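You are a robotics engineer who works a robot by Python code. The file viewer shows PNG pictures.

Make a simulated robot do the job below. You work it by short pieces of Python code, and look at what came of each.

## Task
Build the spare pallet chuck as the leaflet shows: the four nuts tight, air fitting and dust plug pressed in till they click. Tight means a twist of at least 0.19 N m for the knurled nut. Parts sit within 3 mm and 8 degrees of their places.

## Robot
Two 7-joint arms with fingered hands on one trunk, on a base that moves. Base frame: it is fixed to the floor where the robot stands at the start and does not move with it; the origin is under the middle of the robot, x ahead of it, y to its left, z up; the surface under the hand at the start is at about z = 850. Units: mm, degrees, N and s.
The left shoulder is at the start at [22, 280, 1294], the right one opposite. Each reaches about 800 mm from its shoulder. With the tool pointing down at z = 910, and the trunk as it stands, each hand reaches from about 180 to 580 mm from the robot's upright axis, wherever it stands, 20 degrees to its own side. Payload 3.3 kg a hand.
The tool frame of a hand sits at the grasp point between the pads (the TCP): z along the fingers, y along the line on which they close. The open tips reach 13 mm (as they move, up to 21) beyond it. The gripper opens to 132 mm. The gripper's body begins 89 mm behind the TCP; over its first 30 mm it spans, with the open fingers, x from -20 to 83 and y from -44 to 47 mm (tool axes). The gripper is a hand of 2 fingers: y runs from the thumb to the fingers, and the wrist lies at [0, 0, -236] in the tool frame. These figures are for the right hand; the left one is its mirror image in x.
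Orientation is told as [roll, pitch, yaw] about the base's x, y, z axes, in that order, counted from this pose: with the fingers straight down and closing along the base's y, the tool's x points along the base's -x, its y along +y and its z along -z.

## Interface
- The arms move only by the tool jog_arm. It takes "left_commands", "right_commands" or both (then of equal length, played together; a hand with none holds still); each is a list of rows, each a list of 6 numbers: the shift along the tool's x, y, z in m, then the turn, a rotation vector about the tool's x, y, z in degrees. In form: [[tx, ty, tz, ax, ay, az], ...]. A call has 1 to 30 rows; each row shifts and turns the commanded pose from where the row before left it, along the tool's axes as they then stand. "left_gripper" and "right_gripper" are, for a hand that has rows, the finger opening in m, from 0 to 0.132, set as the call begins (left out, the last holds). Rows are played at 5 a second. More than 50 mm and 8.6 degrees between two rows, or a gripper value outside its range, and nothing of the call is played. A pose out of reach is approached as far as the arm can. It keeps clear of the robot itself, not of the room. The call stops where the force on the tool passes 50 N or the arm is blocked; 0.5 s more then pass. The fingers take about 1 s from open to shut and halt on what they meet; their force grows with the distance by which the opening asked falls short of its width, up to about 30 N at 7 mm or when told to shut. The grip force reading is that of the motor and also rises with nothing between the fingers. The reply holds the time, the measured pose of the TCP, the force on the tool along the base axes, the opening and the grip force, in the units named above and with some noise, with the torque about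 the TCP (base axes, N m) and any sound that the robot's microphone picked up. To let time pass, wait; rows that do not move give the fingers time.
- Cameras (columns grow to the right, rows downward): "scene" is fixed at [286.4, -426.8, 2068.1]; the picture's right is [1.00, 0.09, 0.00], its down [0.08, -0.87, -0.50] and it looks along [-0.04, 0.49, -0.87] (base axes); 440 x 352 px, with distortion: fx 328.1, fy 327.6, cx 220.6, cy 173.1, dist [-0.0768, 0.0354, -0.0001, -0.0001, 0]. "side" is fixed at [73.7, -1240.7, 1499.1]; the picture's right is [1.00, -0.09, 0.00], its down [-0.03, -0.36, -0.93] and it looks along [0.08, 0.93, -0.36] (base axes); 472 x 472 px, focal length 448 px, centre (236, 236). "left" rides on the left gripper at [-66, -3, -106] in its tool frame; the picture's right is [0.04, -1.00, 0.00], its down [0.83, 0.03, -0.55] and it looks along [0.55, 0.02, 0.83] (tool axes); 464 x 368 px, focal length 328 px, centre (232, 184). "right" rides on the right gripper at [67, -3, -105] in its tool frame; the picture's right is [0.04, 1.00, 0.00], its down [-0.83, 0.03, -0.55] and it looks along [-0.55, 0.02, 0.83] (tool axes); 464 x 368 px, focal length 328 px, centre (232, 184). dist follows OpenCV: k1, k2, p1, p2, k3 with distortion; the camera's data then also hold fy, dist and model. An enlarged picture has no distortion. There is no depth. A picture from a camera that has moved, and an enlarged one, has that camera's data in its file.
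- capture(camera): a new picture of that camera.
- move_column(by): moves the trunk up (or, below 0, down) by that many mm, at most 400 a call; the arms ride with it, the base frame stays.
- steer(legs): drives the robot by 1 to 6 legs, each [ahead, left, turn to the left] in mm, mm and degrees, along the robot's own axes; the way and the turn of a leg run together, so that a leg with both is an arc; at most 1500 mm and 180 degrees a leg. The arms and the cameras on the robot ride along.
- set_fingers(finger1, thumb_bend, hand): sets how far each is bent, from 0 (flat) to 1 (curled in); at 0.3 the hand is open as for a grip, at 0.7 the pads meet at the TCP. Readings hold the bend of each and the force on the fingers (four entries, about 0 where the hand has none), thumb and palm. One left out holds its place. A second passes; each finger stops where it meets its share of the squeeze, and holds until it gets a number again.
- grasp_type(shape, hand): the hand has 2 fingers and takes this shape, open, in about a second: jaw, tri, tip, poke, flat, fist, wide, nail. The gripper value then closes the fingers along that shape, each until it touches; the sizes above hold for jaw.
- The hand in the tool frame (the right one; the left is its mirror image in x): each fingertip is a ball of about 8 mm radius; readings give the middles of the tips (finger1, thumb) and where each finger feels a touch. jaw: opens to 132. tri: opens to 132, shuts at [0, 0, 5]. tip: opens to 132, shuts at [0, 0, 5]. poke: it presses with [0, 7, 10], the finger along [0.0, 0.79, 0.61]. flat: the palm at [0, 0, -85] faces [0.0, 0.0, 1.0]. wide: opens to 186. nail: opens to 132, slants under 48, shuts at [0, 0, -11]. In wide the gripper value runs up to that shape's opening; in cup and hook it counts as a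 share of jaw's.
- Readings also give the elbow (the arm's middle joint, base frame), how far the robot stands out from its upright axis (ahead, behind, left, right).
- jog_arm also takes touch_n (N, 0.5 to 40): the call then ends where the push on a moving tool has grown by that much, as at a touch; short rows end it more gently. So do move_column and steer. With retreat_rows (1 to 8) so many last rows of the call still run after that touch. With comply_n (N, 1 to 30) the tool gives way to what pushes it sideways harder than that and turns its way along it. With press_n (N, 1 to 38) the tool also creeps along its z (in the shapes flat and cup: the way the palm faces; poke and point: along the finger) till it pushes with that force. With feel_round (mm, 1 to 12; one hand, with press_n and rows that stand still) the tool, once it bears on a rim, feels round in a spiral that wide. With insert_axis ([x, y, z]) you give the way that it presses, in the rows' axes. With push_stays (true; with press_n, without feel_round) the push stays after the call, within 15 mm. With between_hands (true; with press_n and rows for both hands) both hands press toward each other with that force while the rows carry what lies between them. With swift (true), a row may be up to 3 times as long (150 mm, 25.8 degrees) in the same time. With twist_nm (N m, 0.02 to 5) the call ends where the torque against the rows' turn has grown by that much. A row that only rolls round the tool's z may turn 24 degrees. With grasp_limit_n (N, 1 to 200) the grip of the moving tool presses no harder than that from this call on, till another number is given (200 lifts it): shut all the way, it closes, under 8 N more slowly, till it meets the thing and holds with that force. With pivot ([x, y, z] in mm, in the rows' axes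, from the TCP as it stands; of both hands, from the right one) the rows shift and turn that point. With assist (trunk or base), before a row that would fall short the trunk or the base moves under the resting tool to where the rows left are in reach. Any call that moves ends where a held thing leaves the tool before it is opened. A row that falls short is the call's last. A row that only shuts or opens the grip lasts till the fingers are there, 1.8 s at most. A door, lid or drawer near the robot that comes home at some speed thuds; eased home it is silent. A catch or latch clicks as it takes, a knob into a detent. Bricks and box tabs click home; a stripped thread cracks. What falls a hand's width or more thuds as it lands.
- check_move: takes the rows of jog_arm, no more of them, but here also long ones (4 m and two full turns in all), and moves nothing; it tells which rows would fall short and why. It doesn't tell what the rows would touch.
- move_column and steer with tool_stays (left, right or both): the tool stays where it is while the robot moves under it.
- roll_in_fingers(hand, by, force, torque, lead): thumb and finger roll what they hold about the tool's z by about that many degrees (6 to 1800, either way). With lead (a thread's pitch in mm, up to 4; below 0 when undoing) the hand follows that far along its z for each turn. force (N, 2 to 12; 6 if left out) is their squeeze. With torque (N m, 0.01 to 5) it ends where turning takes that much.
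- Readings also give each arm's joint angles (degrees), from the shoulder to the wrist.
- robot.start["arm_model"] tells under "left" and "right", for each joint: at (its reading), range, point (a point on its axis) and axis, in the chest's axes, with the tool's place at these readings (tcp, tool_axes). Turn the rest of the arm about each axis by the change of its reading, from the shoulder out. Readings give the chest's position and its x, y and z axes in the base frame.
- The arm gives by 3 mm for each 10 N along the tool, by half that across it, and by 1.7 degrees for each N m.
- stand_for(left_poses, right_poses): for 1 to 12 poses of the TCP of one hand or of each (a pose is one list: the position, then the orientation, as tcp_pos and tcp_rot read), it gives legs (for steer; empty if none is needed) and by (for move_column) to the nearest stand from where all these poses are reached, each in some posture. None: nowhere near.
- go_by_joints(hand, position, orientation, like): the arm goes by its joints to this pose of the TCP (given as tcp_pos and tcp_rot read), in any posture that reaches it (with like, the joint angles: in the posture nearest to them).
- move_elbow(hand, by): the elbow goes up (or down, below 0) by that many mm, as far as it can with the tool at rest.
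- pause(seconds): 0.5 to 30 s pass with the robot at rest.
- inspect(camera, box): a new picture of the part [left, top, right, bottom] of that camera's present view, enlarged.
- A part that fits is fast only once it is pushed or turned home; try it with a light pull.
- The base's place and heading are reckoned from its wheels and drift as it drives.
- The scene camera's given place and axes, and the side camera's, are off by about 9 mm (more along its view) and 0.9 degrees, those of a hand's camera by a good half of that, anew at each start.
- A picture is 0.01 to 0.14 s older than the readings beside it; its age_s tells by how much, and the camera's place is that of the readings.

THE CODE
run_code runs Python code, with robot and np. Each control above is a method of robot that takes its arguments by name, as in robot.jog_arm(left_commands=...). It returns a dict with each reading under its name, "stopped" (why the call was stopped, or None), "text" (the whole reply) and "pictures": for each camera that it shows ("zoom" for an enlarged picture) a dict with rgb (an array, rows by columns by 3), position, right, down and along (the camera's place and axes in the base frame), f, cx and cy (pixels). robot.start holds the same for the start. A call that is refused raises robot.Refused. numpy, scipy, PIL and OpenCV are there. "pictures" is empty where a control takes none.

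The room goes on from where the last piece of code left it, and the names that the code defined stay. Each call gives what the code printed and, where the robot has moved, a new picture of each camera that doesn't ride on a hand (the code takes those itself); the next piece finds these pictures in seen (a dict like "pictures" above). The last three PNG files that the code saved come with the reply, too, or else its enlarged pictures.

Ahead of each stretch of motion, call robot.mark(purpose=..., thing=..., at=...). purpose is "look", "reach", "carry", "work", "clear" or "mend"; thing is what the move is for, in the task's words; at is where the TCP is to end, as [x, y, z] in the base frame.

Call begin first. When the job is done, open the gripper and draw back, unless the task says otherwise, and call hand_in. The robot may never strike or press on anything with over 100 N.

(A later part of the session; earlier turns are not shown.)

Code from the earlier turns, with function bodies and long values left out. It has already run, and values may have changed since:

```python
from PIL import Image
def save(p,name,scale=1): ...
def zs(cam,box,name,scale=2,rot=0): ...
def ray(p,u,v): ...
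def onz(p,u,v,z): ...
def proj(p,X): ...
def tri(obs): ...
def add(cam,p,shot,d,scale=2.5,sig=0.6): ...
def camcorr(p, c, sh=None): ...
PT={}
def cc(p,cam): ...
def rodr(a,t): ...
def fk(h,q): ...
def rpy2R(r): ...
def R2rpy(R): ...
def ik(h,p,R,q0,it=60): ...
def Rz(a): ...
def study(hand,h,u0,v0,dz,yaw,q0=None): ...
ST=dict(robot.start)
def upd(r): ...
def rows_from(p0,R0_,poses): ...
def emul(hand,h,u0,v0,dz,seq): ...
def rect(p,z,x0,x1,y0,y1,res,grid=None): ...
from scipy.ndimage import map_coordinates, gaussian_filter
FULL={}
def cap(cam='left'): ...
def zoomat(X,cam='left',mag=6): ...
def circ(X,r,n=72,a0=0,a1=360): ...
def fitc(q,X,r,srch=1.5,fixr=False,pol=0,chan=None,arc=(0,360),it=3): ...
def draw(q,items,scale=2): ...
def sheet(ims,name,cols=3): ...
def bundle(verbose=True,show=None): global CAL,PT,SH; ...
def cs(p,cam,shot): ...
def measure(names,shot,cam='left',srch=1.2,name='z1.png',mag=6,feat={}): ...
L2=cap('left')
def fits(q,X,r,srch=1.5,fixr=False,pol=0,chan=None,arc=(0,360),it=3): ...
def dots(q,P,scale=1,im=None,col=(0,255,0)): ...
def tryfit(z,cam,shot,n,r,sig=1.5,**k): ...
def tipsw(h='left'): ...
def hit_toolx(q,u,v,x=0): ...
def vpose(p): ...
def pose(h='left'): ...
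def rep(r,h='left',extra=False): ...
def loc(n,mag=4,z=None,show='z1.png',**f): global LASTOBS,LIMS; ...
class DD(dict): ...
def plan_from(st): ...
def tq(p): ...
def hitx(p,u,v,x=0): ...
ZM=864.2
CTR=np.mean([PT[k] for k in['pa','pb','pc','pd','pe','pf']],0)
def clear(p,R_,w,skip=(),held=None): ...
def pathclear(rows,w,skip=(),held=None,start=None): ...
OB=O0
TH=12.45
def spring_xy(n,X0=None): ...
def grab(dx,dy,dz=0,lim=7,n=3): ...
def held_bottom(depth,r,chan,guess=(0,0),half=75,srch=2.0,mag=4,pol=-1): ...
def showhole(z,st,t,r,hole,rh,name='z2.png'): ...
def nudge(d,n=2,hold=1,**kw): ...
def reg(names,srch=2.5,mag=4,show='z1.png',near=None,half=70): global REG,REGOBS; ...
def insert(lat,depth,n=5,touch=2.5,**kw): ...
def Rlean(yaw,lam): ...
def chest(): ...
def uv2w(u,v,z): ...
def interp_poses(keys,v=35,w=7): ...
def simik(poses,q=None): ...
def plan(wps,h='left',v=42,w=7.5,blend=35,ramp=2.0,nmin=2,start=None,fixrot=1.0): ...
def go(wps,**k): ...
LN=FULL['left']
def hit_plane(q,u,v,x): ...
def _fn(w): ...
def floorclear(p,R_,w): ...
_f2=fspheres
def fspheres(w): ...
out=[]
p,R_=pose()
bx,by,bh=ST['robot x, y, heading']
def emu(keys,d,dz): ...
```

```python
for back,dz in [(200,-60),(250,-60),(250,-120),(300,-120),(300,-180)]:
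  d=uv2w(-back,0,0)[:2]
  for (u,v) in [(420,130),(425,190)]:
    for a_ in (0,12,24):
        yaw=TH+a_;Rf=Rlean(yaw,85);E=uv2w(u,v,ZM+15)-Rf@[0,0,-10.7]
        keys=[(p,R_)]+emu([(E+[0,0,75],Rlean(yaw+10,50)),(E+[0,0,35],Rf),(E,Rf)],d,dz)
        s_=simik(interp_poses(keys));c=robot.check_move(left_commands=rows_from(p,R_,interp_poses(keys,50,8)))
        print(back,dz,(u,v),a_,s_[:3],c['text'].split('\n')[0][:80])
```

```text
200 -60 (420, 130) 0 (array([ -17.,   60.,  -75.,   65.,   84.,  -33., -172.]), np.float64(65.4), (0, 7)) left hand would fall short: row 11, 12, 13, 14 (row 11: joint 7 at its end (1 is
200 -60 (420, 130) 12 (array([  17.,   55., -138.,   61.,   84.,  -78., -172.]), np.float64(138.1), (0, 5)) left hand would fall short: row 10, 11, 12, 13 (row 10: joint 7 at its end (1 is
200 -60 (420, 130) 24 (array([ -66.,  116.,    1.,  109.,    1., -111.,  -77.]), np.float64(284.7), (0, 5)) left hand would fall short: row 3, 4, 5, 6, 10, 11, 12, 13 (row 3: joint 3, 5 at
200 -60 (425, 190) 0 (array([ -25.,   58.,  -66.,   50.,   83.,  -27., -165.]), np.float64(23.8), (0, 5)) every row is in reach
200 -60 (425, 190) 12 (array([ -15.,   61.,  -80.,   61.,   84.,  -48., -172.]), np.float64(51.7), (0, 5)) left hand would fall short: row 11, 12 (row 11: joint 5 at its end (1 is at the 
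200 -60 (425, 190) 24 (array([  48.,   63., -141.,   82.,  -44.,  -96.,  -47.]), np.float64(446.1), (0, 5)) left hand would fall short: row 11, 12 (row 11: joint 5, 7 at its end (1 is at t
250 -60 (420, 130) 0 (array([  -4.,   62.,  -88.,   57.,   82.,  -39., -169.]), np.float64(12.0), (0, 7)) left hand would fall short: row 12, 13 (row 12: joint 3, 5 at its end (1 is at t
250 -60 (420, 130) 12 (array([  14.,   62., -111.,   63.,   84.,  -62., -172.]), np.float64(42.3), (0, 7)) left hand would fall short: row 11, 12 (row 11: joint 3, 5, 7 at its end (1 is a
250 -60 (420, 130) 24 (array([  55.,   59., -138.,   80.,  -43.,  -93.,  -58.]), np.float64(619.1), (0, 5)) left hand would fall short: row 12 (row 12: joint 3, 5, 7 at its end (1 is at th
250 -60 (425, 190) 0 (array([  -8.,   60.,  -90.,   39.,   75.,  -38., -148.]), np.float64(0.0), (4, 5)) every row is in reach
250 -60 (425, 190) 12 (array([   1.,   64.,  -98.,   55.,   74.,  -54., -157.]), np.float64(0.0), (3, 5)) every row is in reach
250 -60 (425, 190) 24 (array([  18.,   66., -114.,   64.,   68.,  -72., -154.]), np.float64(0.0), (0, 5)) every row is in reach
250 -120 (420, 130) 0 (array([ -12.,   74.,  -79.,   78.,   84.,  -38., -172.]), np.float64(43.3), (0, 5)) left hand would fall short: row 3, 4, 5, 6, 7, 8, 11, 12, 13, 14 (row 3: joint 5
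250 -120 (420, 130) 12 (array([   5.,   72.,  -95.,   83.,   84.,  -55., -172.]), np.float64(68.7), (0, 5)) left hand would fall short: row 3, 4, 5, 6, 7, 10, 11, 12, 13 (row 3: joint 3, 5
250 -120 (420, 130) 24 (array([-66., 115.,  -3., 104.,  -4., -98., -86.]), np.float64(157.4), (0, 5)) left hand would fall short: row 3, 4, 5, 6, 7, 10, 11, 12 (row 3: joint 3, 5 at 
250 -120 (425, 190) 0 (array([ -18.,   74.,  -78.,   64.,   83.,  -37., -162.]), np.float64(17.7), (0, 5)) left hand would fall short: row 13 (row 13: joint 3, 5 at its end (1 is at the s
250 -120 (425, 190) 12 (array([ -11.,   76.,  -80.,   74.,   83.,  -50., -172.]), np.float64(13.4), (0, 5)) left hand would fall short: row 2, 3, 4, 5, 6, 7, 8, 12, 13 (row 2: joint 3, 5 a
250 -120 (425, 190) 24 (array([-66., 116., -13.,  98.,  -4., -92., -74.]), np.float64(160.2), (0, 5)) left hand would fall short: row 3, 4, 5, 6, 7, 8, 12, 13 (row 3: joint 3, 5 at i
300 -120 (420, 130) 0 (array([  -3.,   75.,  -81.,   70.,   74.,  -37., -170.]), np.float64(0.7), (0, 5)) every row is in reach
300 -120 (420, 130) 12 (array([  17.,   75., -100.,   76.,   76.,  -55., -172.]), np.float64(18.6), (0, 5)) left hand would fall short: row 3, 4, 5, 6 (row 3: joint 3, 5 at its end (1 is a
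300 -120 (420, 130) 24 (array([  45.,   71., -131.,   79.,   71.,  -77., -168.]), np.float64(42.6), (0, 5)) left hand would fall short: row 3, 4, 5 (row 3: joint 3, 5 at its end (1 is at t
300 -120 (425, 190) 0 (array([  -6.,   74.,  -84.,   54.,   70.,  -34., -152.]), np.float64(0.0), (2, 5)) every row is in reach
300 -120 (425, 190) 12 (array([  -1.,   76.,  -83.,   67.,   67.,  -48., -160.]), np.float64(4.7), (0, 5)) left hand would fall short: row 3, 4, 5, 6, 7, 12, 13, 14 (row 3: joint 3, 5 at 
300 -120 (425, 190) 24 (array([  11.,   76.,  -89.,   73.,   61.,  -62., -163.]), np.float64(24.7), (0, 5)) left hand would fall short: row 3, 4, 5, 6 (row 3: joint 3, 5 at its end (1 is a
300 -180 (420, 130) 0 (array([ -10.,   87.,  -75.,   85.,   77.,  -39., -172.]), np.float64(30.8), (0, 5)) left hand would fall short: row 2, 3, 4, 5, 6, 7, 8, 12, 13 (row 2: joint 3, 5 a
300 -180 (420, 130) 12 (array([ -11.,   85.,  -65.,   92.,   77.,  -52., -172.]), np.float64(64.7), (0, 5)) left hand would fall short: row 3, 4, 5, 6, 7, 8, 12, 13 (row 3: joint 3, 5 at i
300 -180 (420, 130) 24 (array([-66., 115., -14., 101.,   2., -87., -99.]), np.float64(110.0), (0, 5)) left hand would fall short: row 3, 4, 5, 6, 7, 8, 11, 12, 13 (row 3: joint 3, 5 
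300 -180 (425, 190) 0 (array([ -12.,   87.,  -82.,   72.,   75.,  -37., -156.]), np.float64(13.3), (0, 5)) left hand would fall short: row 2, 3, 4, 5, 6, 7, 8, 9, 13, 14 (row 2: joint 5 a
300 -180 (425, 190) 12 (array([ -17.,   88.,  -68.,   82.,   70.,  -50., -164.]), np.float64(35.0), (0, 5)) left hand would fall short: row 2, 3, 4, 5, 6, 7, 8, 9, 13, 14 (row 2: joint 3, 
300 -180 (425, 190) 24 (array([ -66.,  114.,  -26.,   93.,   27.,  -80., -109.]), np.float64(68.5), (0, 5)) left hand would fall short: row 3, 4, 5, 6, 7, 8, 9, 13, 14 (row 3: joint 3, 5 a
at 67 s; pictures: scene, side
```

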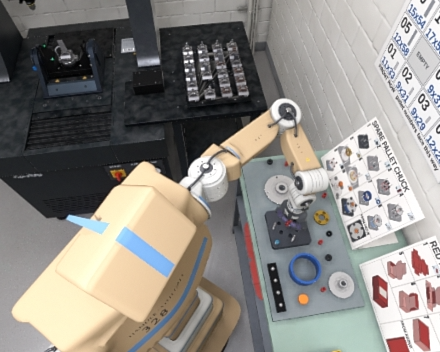

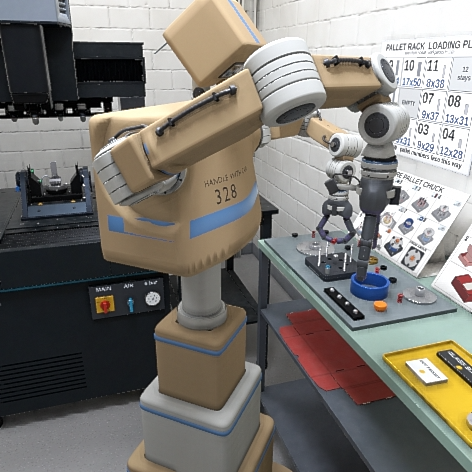

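```python
q=cc(L2,'left');print([onz(q,u/2,v/2,0).round() for u,v in[(613,568),(742,622),(475,700),(450,735),(300,700),(560,730)]])
ims=[rect(cc(L2,'left'),0,-1200,600,-1400,400,3,200),rect(cc(LN,'left'),0,-1200,600,-1400,400,3,200)]
cap('scene');ims.append(rect(cc(robot.inspect(camera='scene',box=[0,60,365,352])['pictures']['zoom'],'scene'),0,-1200,600,-1400,400,3,200))
sheet(ims,'z1.png',3)
for back,dz in [(260,0),(270,-30),(280,-30),(280,-50)]:
  d=uv2w(-back,0,0)[:2]
  for (u,v) in [(425,140),(425,170)]:
    for a_ in (4,12):
        yaw=TH+a_;Rf=Rlean(yaw,83);E=uv2w(u,v,ZM+15)-Rf@[0,0,-10.7]
        keys=[(p,R_)]+emu([(E+[0,0,75],Rlean(yaw+10,50)),(E+[0,0,35],Rf),(E,Rf)],d,dz)
        s_=simik(interp_poses(keys));c=robot.check_move(left_commands=rows_from(p,R_,interp_poses(keys,50,8)))
        print(back,dz,(u,v),a_,s_[:3],c['text'].split('\n')[0][:80])
```

```text
[array([ -117., -1283.,     0.]), array([  -20., -1740.,     0.]), array([ -834., -1444.,     0.]), array([-1048., -1528.,     0.]), array([-1209., -1026.,     0.]), array([ -776., -1783.,     0.])]
260 0 (425, 140) 4 (array([   5.,   51., -106.,   33.,   63.,  -49., -142.]), np.float64(0.0), (6, 5)) every row is in reach
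260 0 (425, 140) 12 (array([  13.,   54., -112.,   44.,   60.,  -60., -144.]), np.float64(0.0), (5, 5)) every row is in reach
260 0 (425, 170) 4 (array([   1.,   48., -104.,   22.,   58.,  -45., -132.]), np.float64(0.0), (6, 5)) every row is in reach
260 0 (425, 170) 12 (array([   8.,   54., -107.,   38.,   56.,  -56., -138.]), np.float64(0.0), (5, 5)) every row is in reach
270 -30 (425, 140) 4 (array([   7.,   59., -103.,   46.,   69.,  -48., -152.]), np.float64(0.0), (5, 5)) every row is in reach
270 -30 (425, 140) 12 (array([  15.,   60., -111.,   54.,   66.,  -60., -153.]), np.float64(0.0), (4, 5)) every row is in reach
270 -30 (425, 170) 4 (array([   2.,   58., -100.,   38.,   65.,  -45., -144.]), np.float64(0.0), (5, 5)) every row is in reach
270 -30 (425, 170) 12 (array([  10.,   61., -106.,   49.,   62.,  -56., -147.]), np.float64(0.0), (4, 5)) every row is in reach
280 -30 (425, 140) 4 (array([   8.,   59., -104.,   44.,   66.,  -47., -149.]), np.float64(0.0), (5, 5)) every row is in reach
280 -30 (425, 140) 12 (array([  16.,   60., -110.,   52.,   62.,  -59., -150.]), np.float64(0.0), (4, 5)) every row is in reach
280 -30 (425, 170) 4 (array([   4.,   57., -100.,   36.,   62.,  -43., -142.]), np.float64(0.0), (5, 5)) every row is in reach
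280 -30 (425, 170) 12 (array([  11.,   60., -105.,   47.,   59.,  -54., -144.]), np.float64(0.0), (4, 5)) every row is in reach
280 -50 (425, 140) 4 (array([   7.,   63., -100.,   53.,   70.,  -46., -156.]), np.float64(0.0), (4, 5)) every row is in reach
280 -50 (425, 140) 12 (array([  16.,   64., -108.,   59.,   67.,  -58., -157.]), np.float64(0.0), (3, 5)) every row is in reach
280 -50 (425, 170) 4 (array([   3.,   63.,  -98.,   46.,   67.,  -43., -149.]), np.float64(0.0), (4, 5)) every row is in reach
280 -50 (425, 170) 12 (array([  10.,   65., -103.,   55.,   64.,  -54., -151.]), np.float64(0.0), (3, 5)) every row is in reach
at 67 s; pictures: scene, side, z1.png
```

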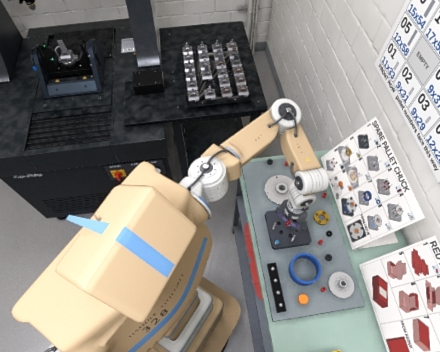

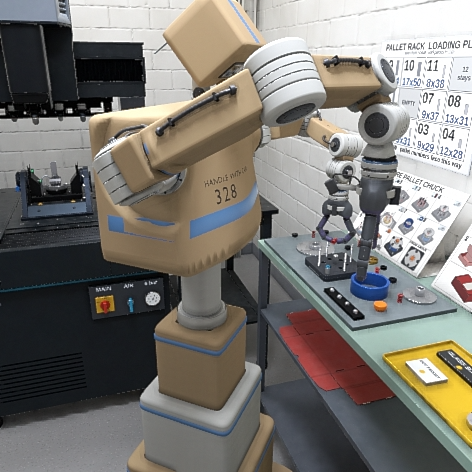

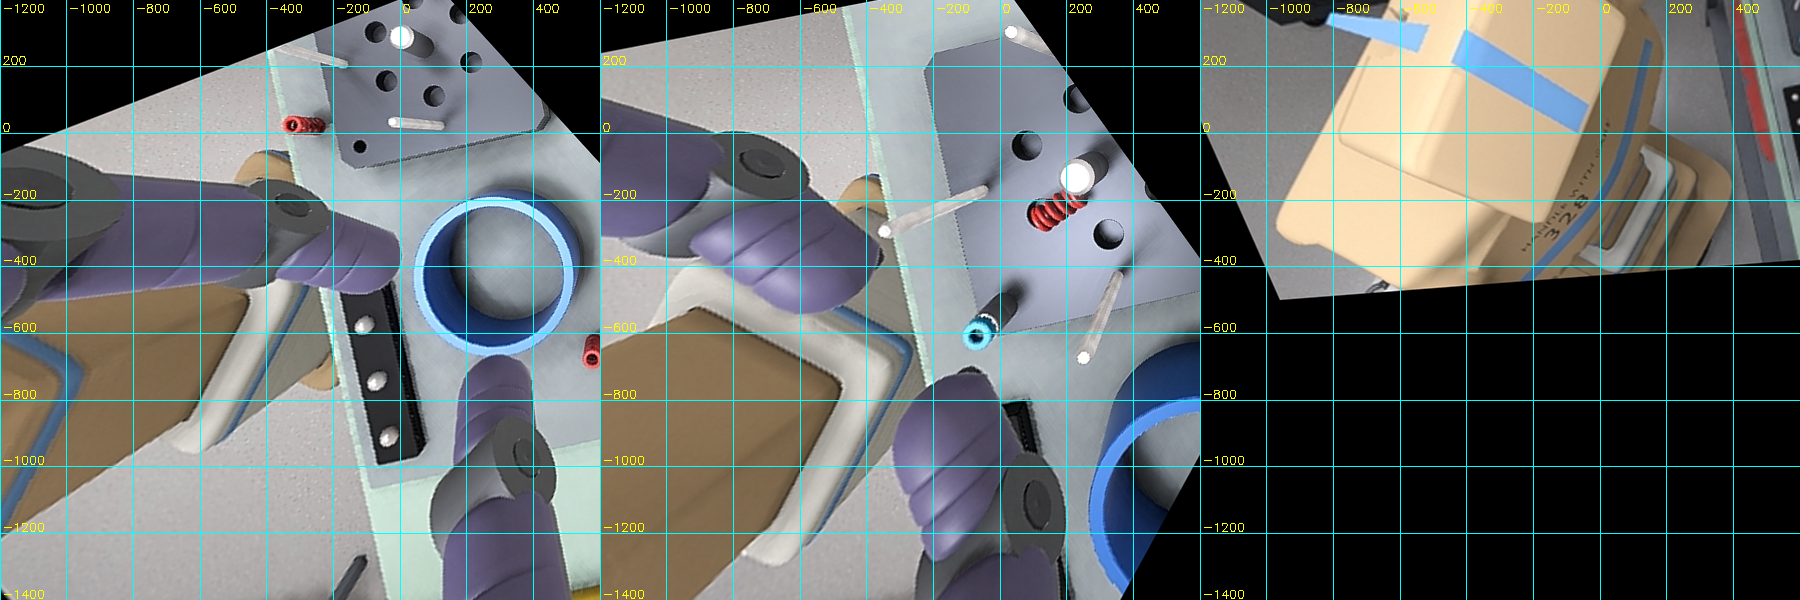

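```python
yawf=TH+12;lamf=84;Rf=Rlean(yawf,lamf);Ef=uv2w(420,135,ZM+15)-Rf@[0,0,-10.7]
robot.mark(purpose='mend',thing='spring',at=[float(x) for x in Ef])
BASE0=list(ST['robot x, y, heading']);dv=Rz(-BASE0[2])@uv2w(-260,0,0);print(dv)
r=rep(robot.steer(legs=[[float(dv[0]),float(dv[1]),0]]));print(r['robot x, y, heading'])
p,R_=pose()
r=go([(Ef+[-20,-5,80],yawf+10,50),(Ef+[0,0,50],yawf,lamf),(Ef+[0,0,22],yawf,lamf)],pk=dict(v=30,w=6,blend=30))
save(FULL['left'],'z1.png',2)
cap('side');p,R_=pose();SZ=zoomat(p,'side',6);save(SZ,'z3.png',2)
```

```text
[-197.55812071 -169.02895889    0.        ]
t 69.4 stop None | cam-tcp [244.3 -30.7 962.4] [-0.3  0.1 57.5] read [245.3, -31.6, 961.2] | F [0.0, 1.0, -0.2] T [0.0, 0.02, 0.04] | w 9.6 gf 5.1 tips [[0.8, 11.5, -12.1], [0.4, -13.6, -11.7]] ff [3.6, 0.1, 0.0, 0.0, 3.5, 0.0]
   >> left_touch: [[1.0, 5.0, -10.9], [-0.8, -8.3, -12.3]]
[-181.9, -312.4, -27.9]
t 73.6 stop None | cam-tcp [389.8 222.9 900.4] [ -0.8 -84.3  25.1] read [391.7, 224.5, 898.6] | F [-0.4, -0.6, 0.4] T [0.0, 0.0, -0.01] | w 8.8 gf 4.8 tips [[0.1, 12.1, -10.9], [-0.1, -12.6, -11.5]] ff [3.6, 0.0, 0.0, 0.0, 3.7, 0.0]
   >> left_touch: [[0.2, 6.3, -10.8], [0.4, -7.5, -10.3]]
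   rows 19 clear (40.1, 'cov', 18) err cam [-0.9 -3.8  0.4] read [ 0.  -1.4 -0.3] q [22.4, 57.2, -129.0, 52.9, 66.1, -70.1, -144.5]
at 74 s; pictures: scene, side, z1.png, z3.png
```

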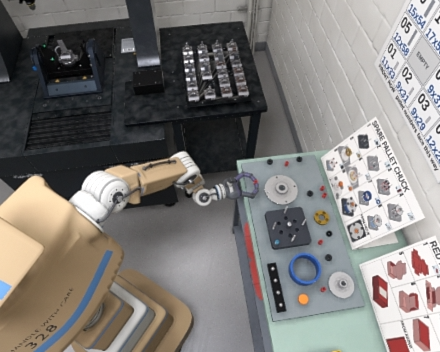

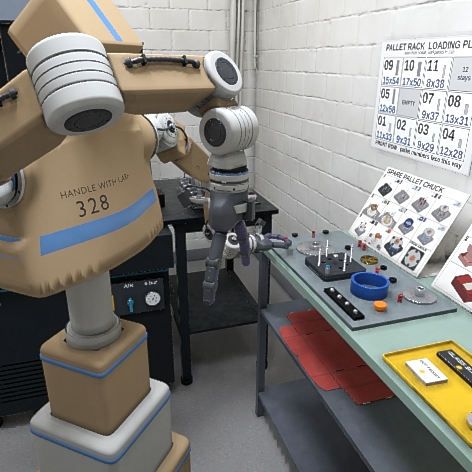

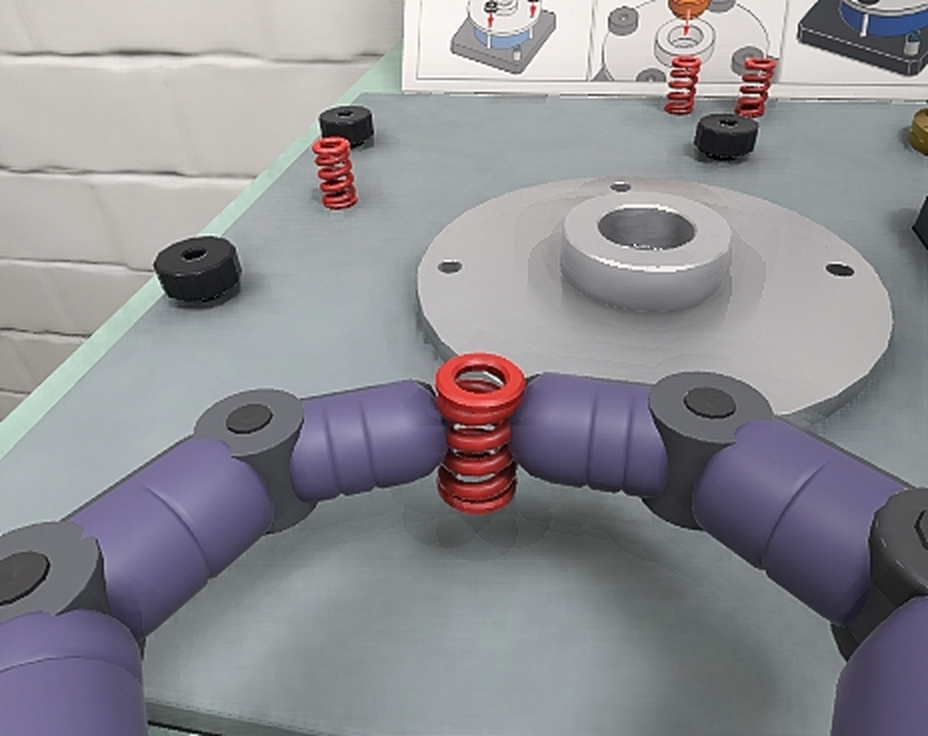

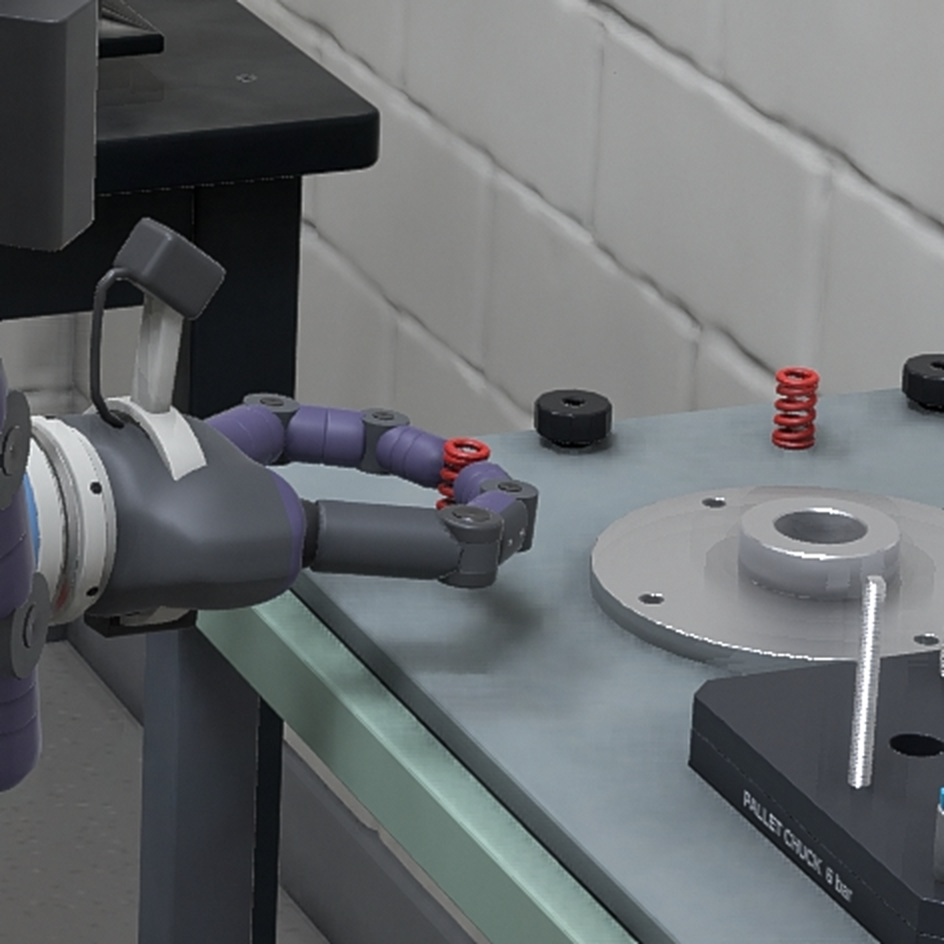

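```python
p,R_=pose();bot=p+R_@[14,-0.5,-10.7];print('bottom above mat',bot[2]-ZM)
h_=bot[2]-ZM
rows=[[float(x) for x in np.r_[R_.T@[0,0,-d/1000],0,0,0]] for d in [3,5,5,h_-16,1.5,1.5,1,1]]
r=rep(robot.jog_arm(left_commands=rows,touch_n=2))
p,R_=pose();bot=p+R_@[14,-0.5,-10.7];print('bottom above mat',bot[2]-ZM)
save(zoomat(bot,'left',3),'z1.png',2)
cap('side');SZ=zoomat(p,'side',12);save(SZ,'z3.png',2)
```

```text
bottom above mat 23.37023536774393
t 76.0 stop stopped in row 8 (left hand): the force on the tool changed by as much as was asked; the commanded pose now lies on the row's line, as far along as the tool got | cam-tcp [389.2 224.5 874.9] [ -0.8 -84.2  25.3] read [391.8, 225.5, 874.9] | F [1.3, 0.4, 0.5] T [0.01, -0.01, 0.0] | w 8.4 gf 4.8 tips [[0.1, 12.1, -10.9], [0.1, -12.5, -12.2]] ff [4.1, 0.0, 0.0, 0.0, 4.0, 0.0]
   >> left_touch: [[0.1, 5.5, -11.2], [0.0, -7.1, -10.5]]
   >> stopped in row 8 (left hand): the force on the tool changed by as much as was asked; the commanded pose now lies on the row's line, as far along as the tool got
bottom above mat -2.1449184513069213
at 76 s; pictures: scene, side, z1.png, z3.png
```

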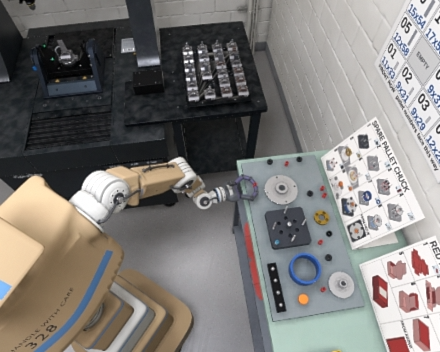

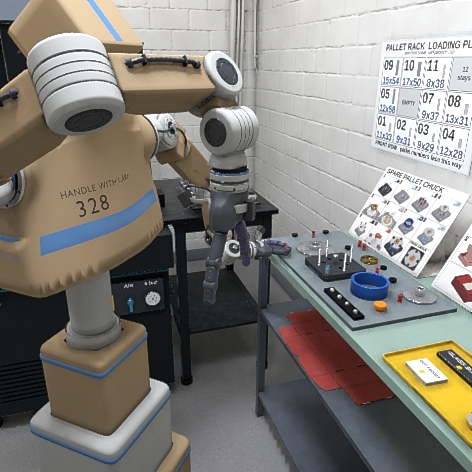

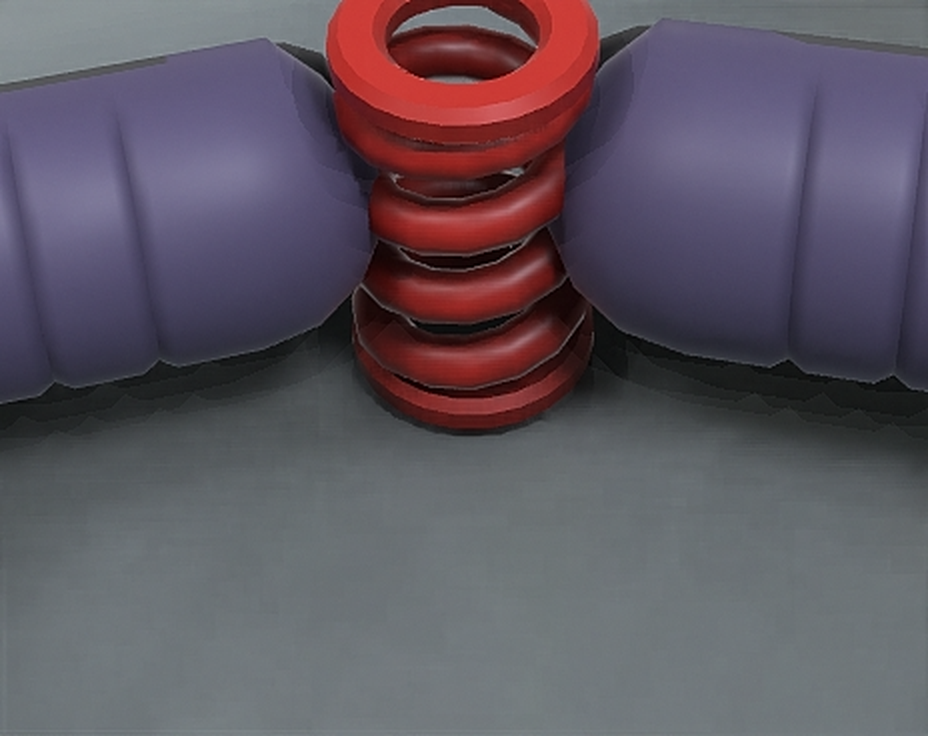

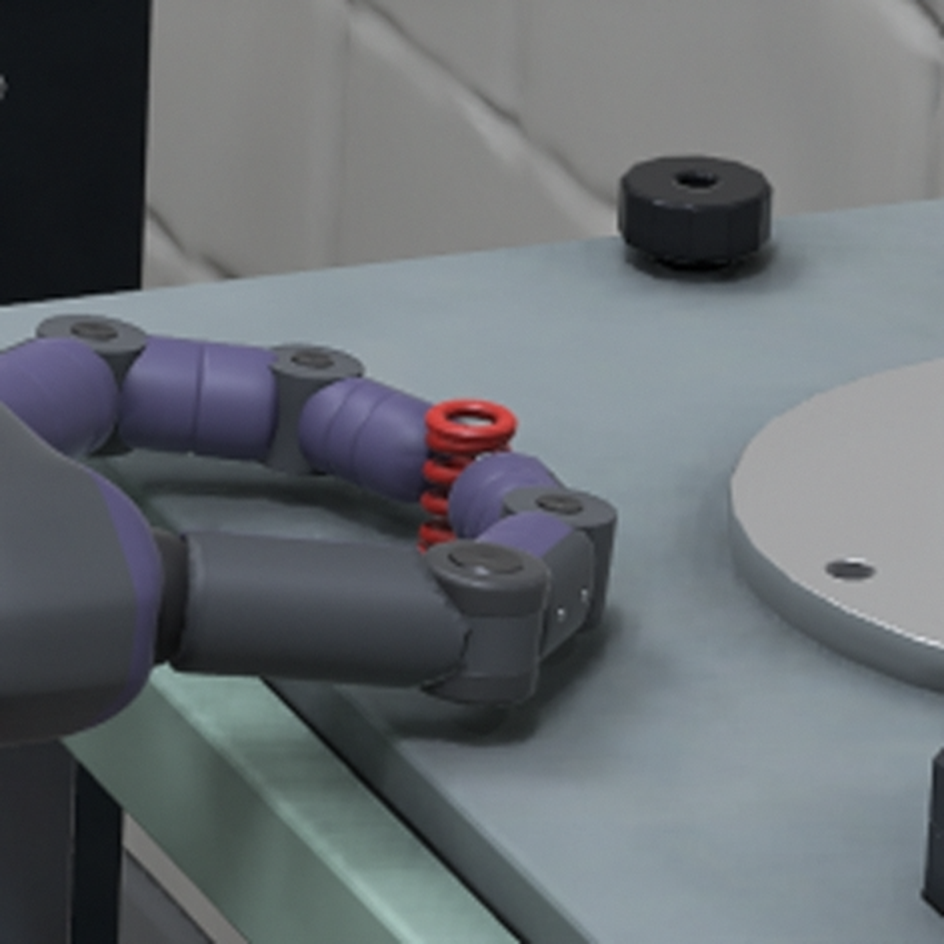

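```python
r=rep(robot.jog_arm(left_commands=[[0.]*6]*2,left_gripper=0.032))
save(zoomat(bot,'left',3),'z1.png',2)
cap('side');save(zoomat(bot,'side',12),'z3.png',2)
```

```text
t 77.4 stop None | cam-tcp [389.  224.5 875.1] [ -0.7 -84.2  25.2] read [391.6, 225.6, 875.0] | F [-0.8, -0.2, 0.4] T [0.02, -0.01, -0.03] | w 30.4 gf 0.2 tips [[-0.2, 24.2, -10.9], [-0.1, -25.3, -11.3]] ff [0.0, 0.0, 0.0, 0.1, 0.1, 0.1]
   >> left_mean force: [-0.18, -0.2, 0.14]
at 77 s; pictures: scene, side, z1.png, z3.png
```

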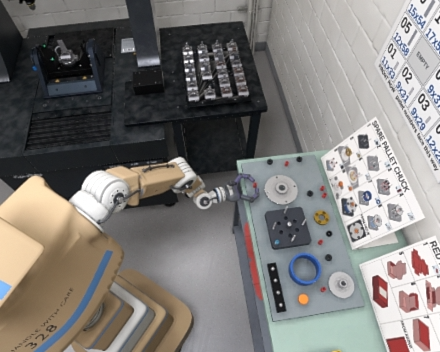

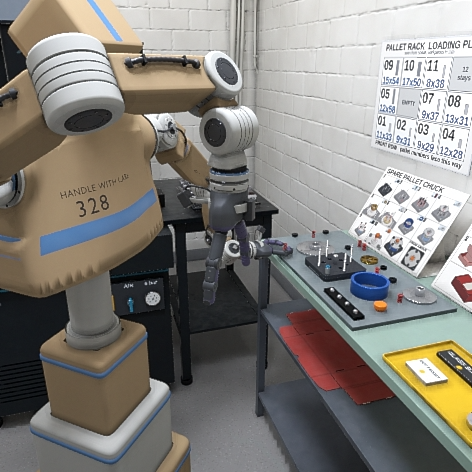

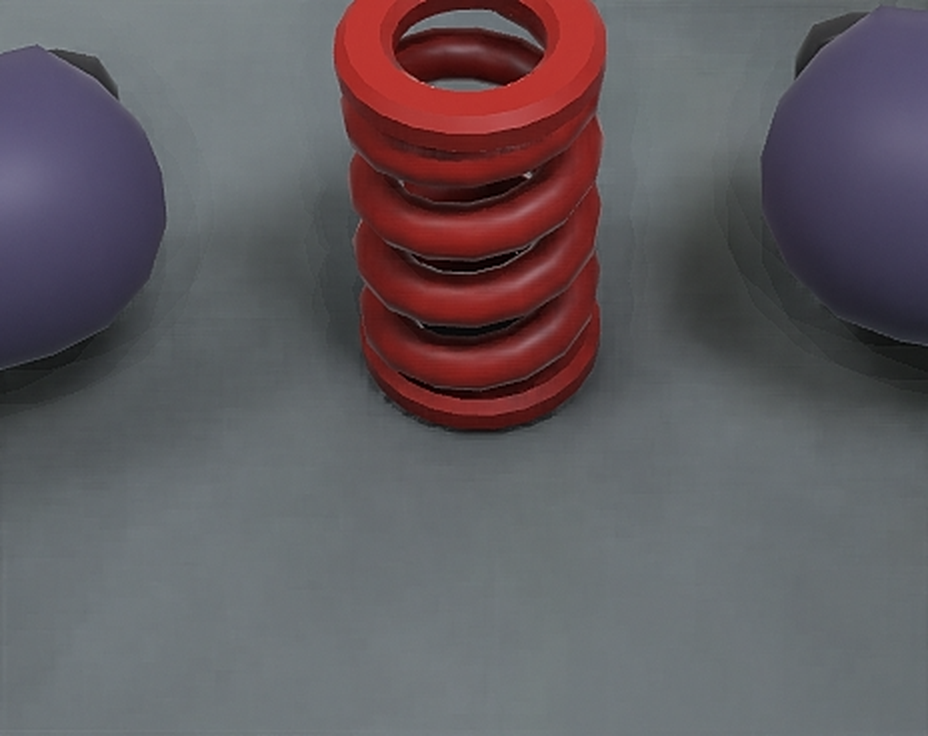

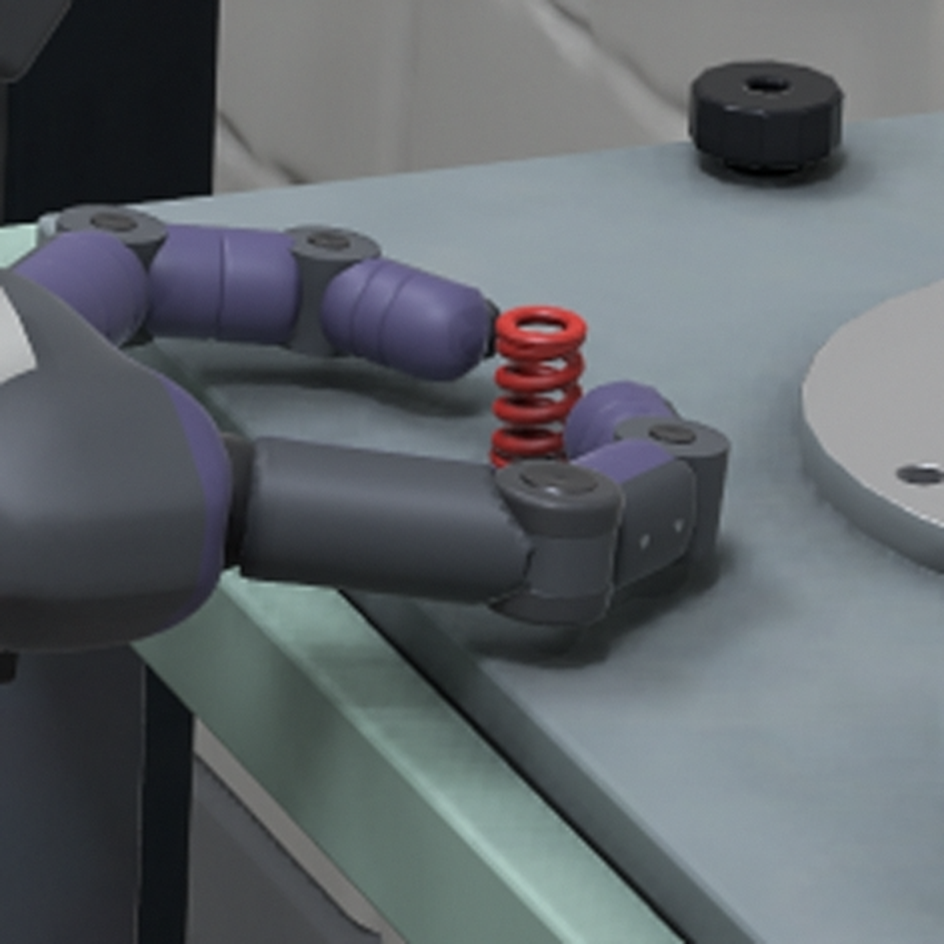

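```python
p,R_=pose();S1p=np.r_[bot[:2],888];PT['sp1']=S1p.copy();OB['sp1']=(S1p[:2],7,888)
back=uv2w(-260,0,0)
r=go([(p+[0,0,45],yawf,lamf),(p+[-70,0,85],yawf+12,52),(np.r_[(S1p+back)[:2],975],75,0)],skip=('sp1',),pk=dict(v=32,w=7,blend=25))
r=rep(robot.grasp_type(shape='jaw',hand='left'));SHAPE='jaw'
bx,by,bh=ST['robot x, y, heading'];dv=Rz(-bh)@np.array([BASE0[0]-bx-3,BASE0[1]-by,0]);print(dv)
r=rep(robot.steer(legs=[[float(dv[0]),float(dv[1]),0]]));print(r['robot x, y, heading'],BASE0)
Image.fromarray(draw(cc(FULL['left'],'left'),[(v,0) for v in PT.values()])).save('z1.png')
```

```text
t 81.6 stop None | cam-tcp [127.4 162.9 975.5] [-0.  -0.1 75.2] read [126.7, 163.7, 974.7] | F [-0.9, 0.2, 0.0] T [-0.02, 0.01, -0.01] | w 30.4 gf 0.1 tips [[-0.2, 24.2, -10.9], [-0.1, -25.3, -11.3]] ff [0.1, 0.0, 0.0, 0.0, 0.0, 0.1]
   rows 18 clear (30.8, 'cov', 0) err cam [ 2.9 -0.   0.5] read [-0.4 -0.3 -0.2] q [63.5, 127.2, -97.2, 124.6, -57.1, -2.7, -81.3]
t 82.5 stop None | cam-tcp [127.5 163.1 975.4] [-0.  -0.1 75.2] read [126.7, 163.9, 974.7] | F [-0.5, -0.5, 0.3] T [0.02, -0.01, -0.01] | w 128.5 gf 0.0 tips [[0.0, 72.8, 6.4], [-0.2, -72.9, 4.8]] ff [0.0, 0.0, 0.0, 0.0, 0.0, 0.0]
[199.44715953 171.68270314   0.        ]
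t 84.8 stop None | cam-tcp [382.9 220.5 975.1] [ 0.3  0.1 74.8] read [384.6, 221.0, 973.4] | F [-1.1, 0.4, -0.6] T [0.0, 0.02, -0.01] | w 131.9 gf 0.1 tips [[0.1, 74.3, 5.8], [0.7, -74.5, 4.9]] ff [0.0, 0.0, 0.0, 0.0, 0.0, 0.0]
[73.2, -255.0, -28.1] [77.8, -253.9, -28.1]
at 85 s; pictures: scene, side, z1.png
```

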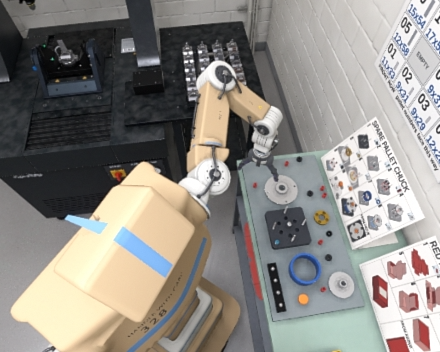

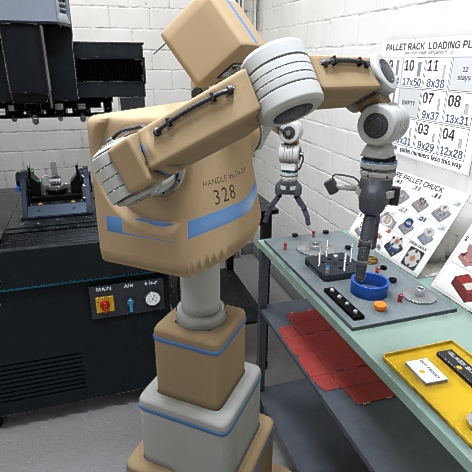

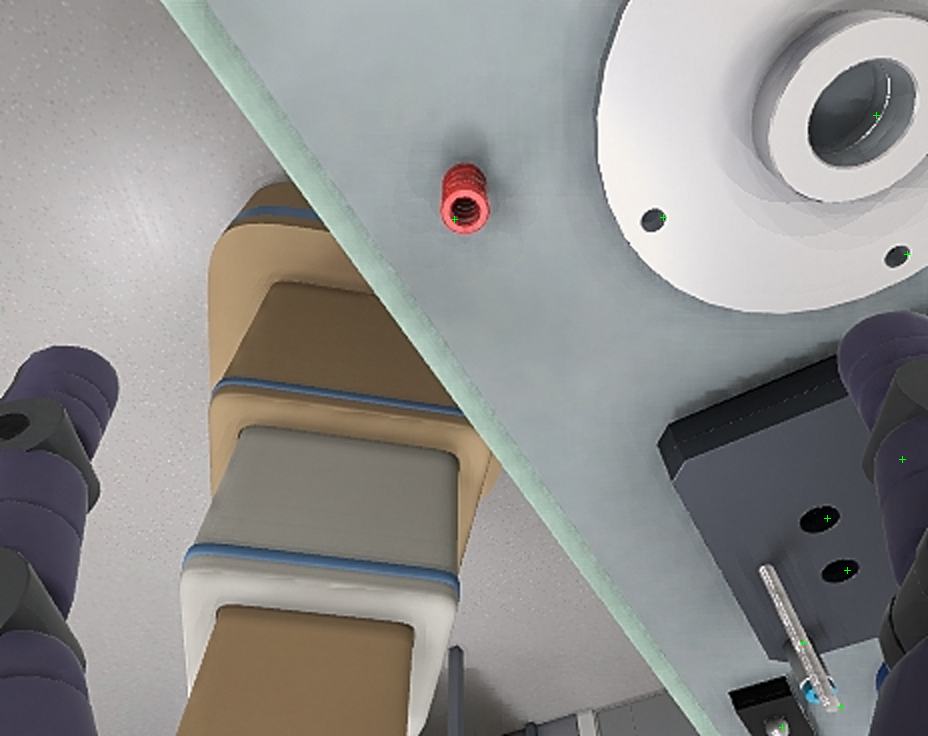

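```python
WC=np.zeros(3)
def fixpic(p):
    q=dict(p);Rw=Rz(WC[2]);c=np.r_[CTR[:2],0]
    q['position']=Rw@(np.array(p['position'])-c)+c+np.r_[WC[:2],0]
    for k in('right','down','along'): q[k]=Rw@np.array(p[k])
    return q
def cap(cam='left'):
    p=robot.capture(camera=cam)['pictures'][cam]; FULL[cam]=fixpic(p) if cam=='left' else p; return FULL[cam]
_zoomat=zoomat
def zoomat(X,cam='left',mag=6):
    z=_zoomat(X,cam,mag); return fixpic(z) if (cam=='left' and z is not None) else z
cap();LIMS=[]
A=[];B=[]
for n in('cv1','cv4','pa','pb'):
    X=loc(n,mag=5,srch=4.5,it=5);A.append(X[:2]);B.append(PT[n][:2])
A=np.array(A);B=np.array(B);print(B-A)
WC[:2]+=(B-A).mean(0);cap()
X=loc(onz(cc(FULL['left'],'left'),465/2,208/2,888),r=4.55,srch=0.8);PT['sp1']=X;OB['sp1']=(X[:2],7,888)
X=loc(PT['cvh'],r=12,srch=2,mag=3)
```

```text
loc cv1 [509.39 157.94 872.25] d [-3.28  0.32] r 3.82 e 0.02
  loc cv4 [435.72 194.05 872.24] d [-3.22 -0.1 ] r 4.01 e 0.05
  loc pa [485.7   20.8  886.29] d [-3.01  0.5 ] r 7.64 e 0.04
  loc pb [477.87  55.91 886.29] d [-3.02  0.36] r 7.67 e 0.04
[[ 3.27881826 -0.3243286 ]
 [ 3.21950624  0.09699112]
 [ 3.0065969  -0.50451695]
 [ 3.01511994 -0.36262763]]
  loc  [386.38 221.63 888.  ] d [0.78 0.47] r 4.54 e 0.11
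  loc  [493.51 212.94 886.53] d [-0.68  0.74] r 13.65 e 0.05
at 85 s; pictures: z1.png
```

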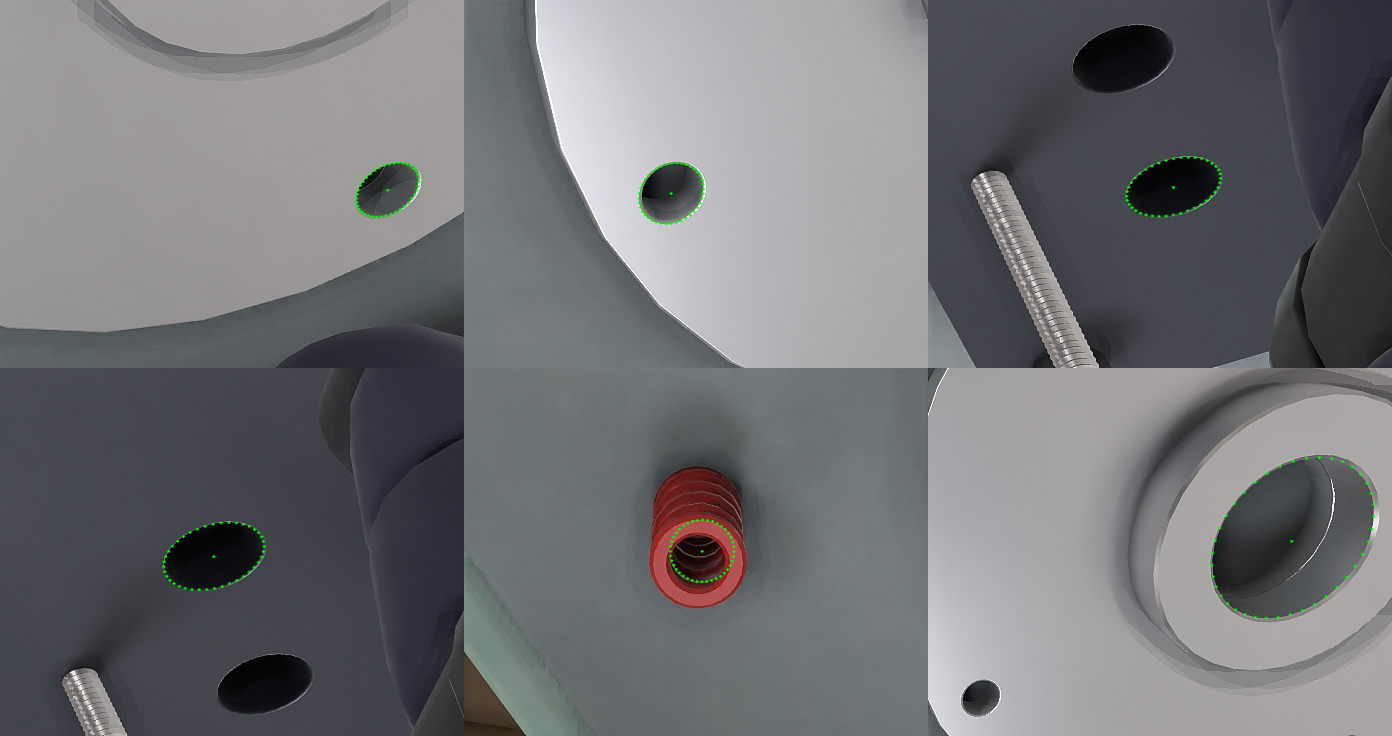

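```python
def ringsearch(q,X,rings,span=4,chan=(1,0,0)):
    im=gaussian_filter(np.asarray(q['rgb']).astype(float)@np.array(chan,float),1.0);X=np.array(X,float)
    a=np.radians(np.arange(0,360,7.5));N=np.c_[np.cos(a),np.sin(a),0*a]
    for sp,step,dl in((span,0.25,0.25),(0.3,0.04,0.12)):
        g=np.arange(-sp,sp+1e-6,step);C=X+np.array([[i,j,0] for i in g for j in g]);sc=0
        for r_,sg in rings:
            def S(rr):
                uv=proj(q,(C[:,None]+N[None]*rr).reshape(-1,3))-0.5;return map_coordinates(im,[uv[:,1],uv[:,0]],order=1,mode='nearest').reshape(len(C),-1)
            d=S(r_+dl)-S(r_-dl);d=np.abs(d) if sg==0 else sg*d
            sc=sc+np.tanh(d/15).mean(1)
        X=C[sc.argmax()]
    return X,sc.max()/len(rings)
def spring_top(X0,mag=4,span=4,z=None):
    X0=np.array(X0,float);zz=zoomat(X0,'left',mag);q=cc(zz,'left')
    X,s=ringsearch(q,X0,[(4.55,1),(6.5,-1)],span);print('  spring top',X.round(2),'score %.2f'%s)
    global LIMS;LIMS.append(dots(q,np.vstack([circ(X,4.55,30),circ(X,6.5,30),X])));LIMS=LIMS[-6:];sheet(LIMS,'z1.png',3)
    return X,s
LIMS=[]
X,s=spring_top(PT['sp1']);PT['sp1']=X;OB['sp1']=(X[:2],7,888)
GZ=888-6.5+5
robot.mark(purpose='mend',thing='spring',at=[X[0],X[1],GZ])
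ys=130
r=go([(np.r_[X[:2],935],ys),(np.r_[X[:2],906],ys)],grip=26,w=60,skip=('sp1',),pk=dict(v=20,blend=12))
X,s=spring_top(PT['sp1'])
r=go([(np.r_[X[:2],GZ]+rpy2R([0,0,ys])@[0,0.4,0],ys)],skip=('sp1',),pk=dict(v=10,fixrot=0))
X,s=spring_top(X);p,R_=pose();print('top in tool',R_.T@(X-p))
```

```text
spring top [385.23 219.98 888.  ] score 0.93
t 88.0 stop None | cam-tcp [385.7 220.9 906.1] [ -0.1   0.2 130.1] read [384.1, 221.5, 902.2] | F [0.4, 0.0, 0.0] T [0.01, 0.0, -0.02] | w 25.9 gf 0.1 tips [[0.6, 21.4, 4.6], [-0.1, -21.5, 4.5]] ff [0.0, 0.0, 0.0, 0.0, 0.0, 0.0]
   rows 11 clear (26.9, 'cov', 10) err cam [0.5 0.9 0.1] read [ 0.3  0.8 -2.1] q [73.1, 119.4, -118.2, 116.2, -46.5, -10.0, -31.1]
  spring top [387.33 221.33 888.  ] score 0.72
t 89.3 stop None | cam-tcp [388.  221.6 887.1] [ -0.1   0.3 130. ] read [385.4, 222.7, 883.9] | F [-0.3, 0.3, 0.2] T [-0.02, 0.03, 0.0] | w 25.9 gf 0.0 tips [[0.6, 21.4, 4.6], [-0.1, -21.5, 4.5]] ff [0.0, 0.0, 0.1, 0.1, 0.0, 0.0]
   rows 5 clear (20.5, 'cov', 4) err cam [0.9 0.5 0.6] read [-0.   1.   1.3] q [74.3, 116.2, -123.6, 112.9, -41.9, -10.2, -31.9]
  spring top [387.39 220.06 888.  ] score 0.71
top in tool [ 0.82723318  1.44286968 -0.93244739]
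at 89 s; pictures: scene, side, z1.png
```

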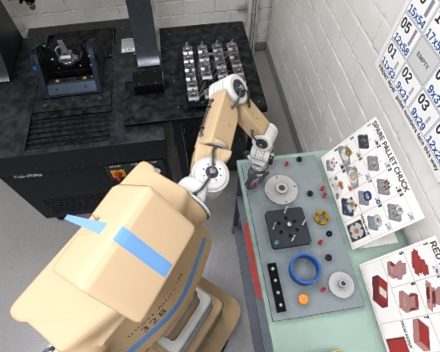

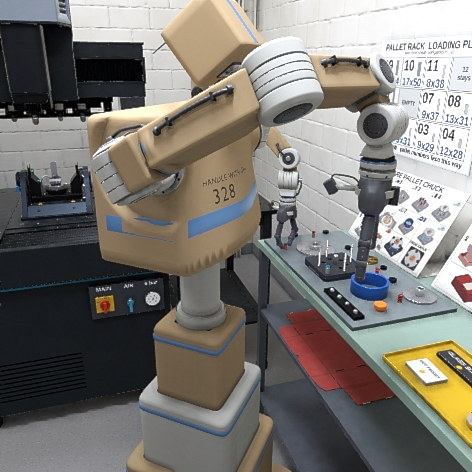

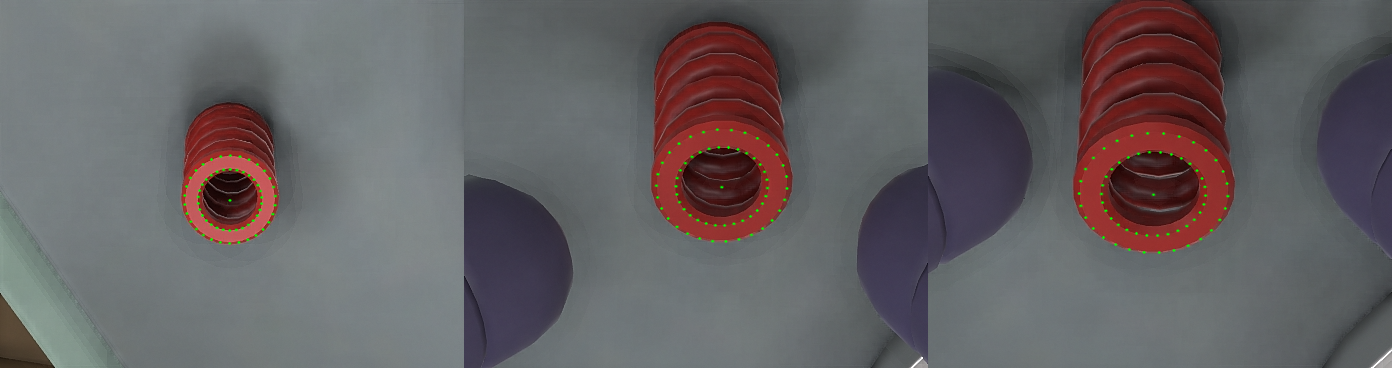

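```python
r=grab(0.7,1.3,0.7)
p,R_=pose();X,s=spring_top(np.r_[p[:2],888],span=2.5);print('top in tool',R_.T@(X-p))
t,z=held_bottom(p[2]-ZM-0.5,7,[1,-1,0]);DEP=p[2]-ZM-0.5
q=cc(z,'left');Image.fromarray(draw(q,[(X,4.55),(p+R_@t,7,(255,255,0))],2)).save('z2.png')
```

```text
t 90.6 stop None | cam-tcp [386.5 220.4 886.4] [ -0.2   0.2 130. ] read [384.1, 219.1, 883.0] | F [-0.1, -0.5, 1.2] T [0.02, 0.01, -0.03] | w 8.7 gf 6.5 tips [[0.5, 7.0, 2.8], [0.2, -7.5, 3.1]] ff [0.0, 0.1, 0.0, 0.0, 0.1, 0.1]
   >> left_mean force: [0.23, 0.08, -0.04]
  spring top [384.29 220.35 888.  ] score 0.06
top in tool [-1.38808318  1.68261651 -1.58322996]
  held bottom in tool [-0.52 -0.88 21.73] e 0.23
at 91 s; pictures: scene, side, z1.png, z2.png
```

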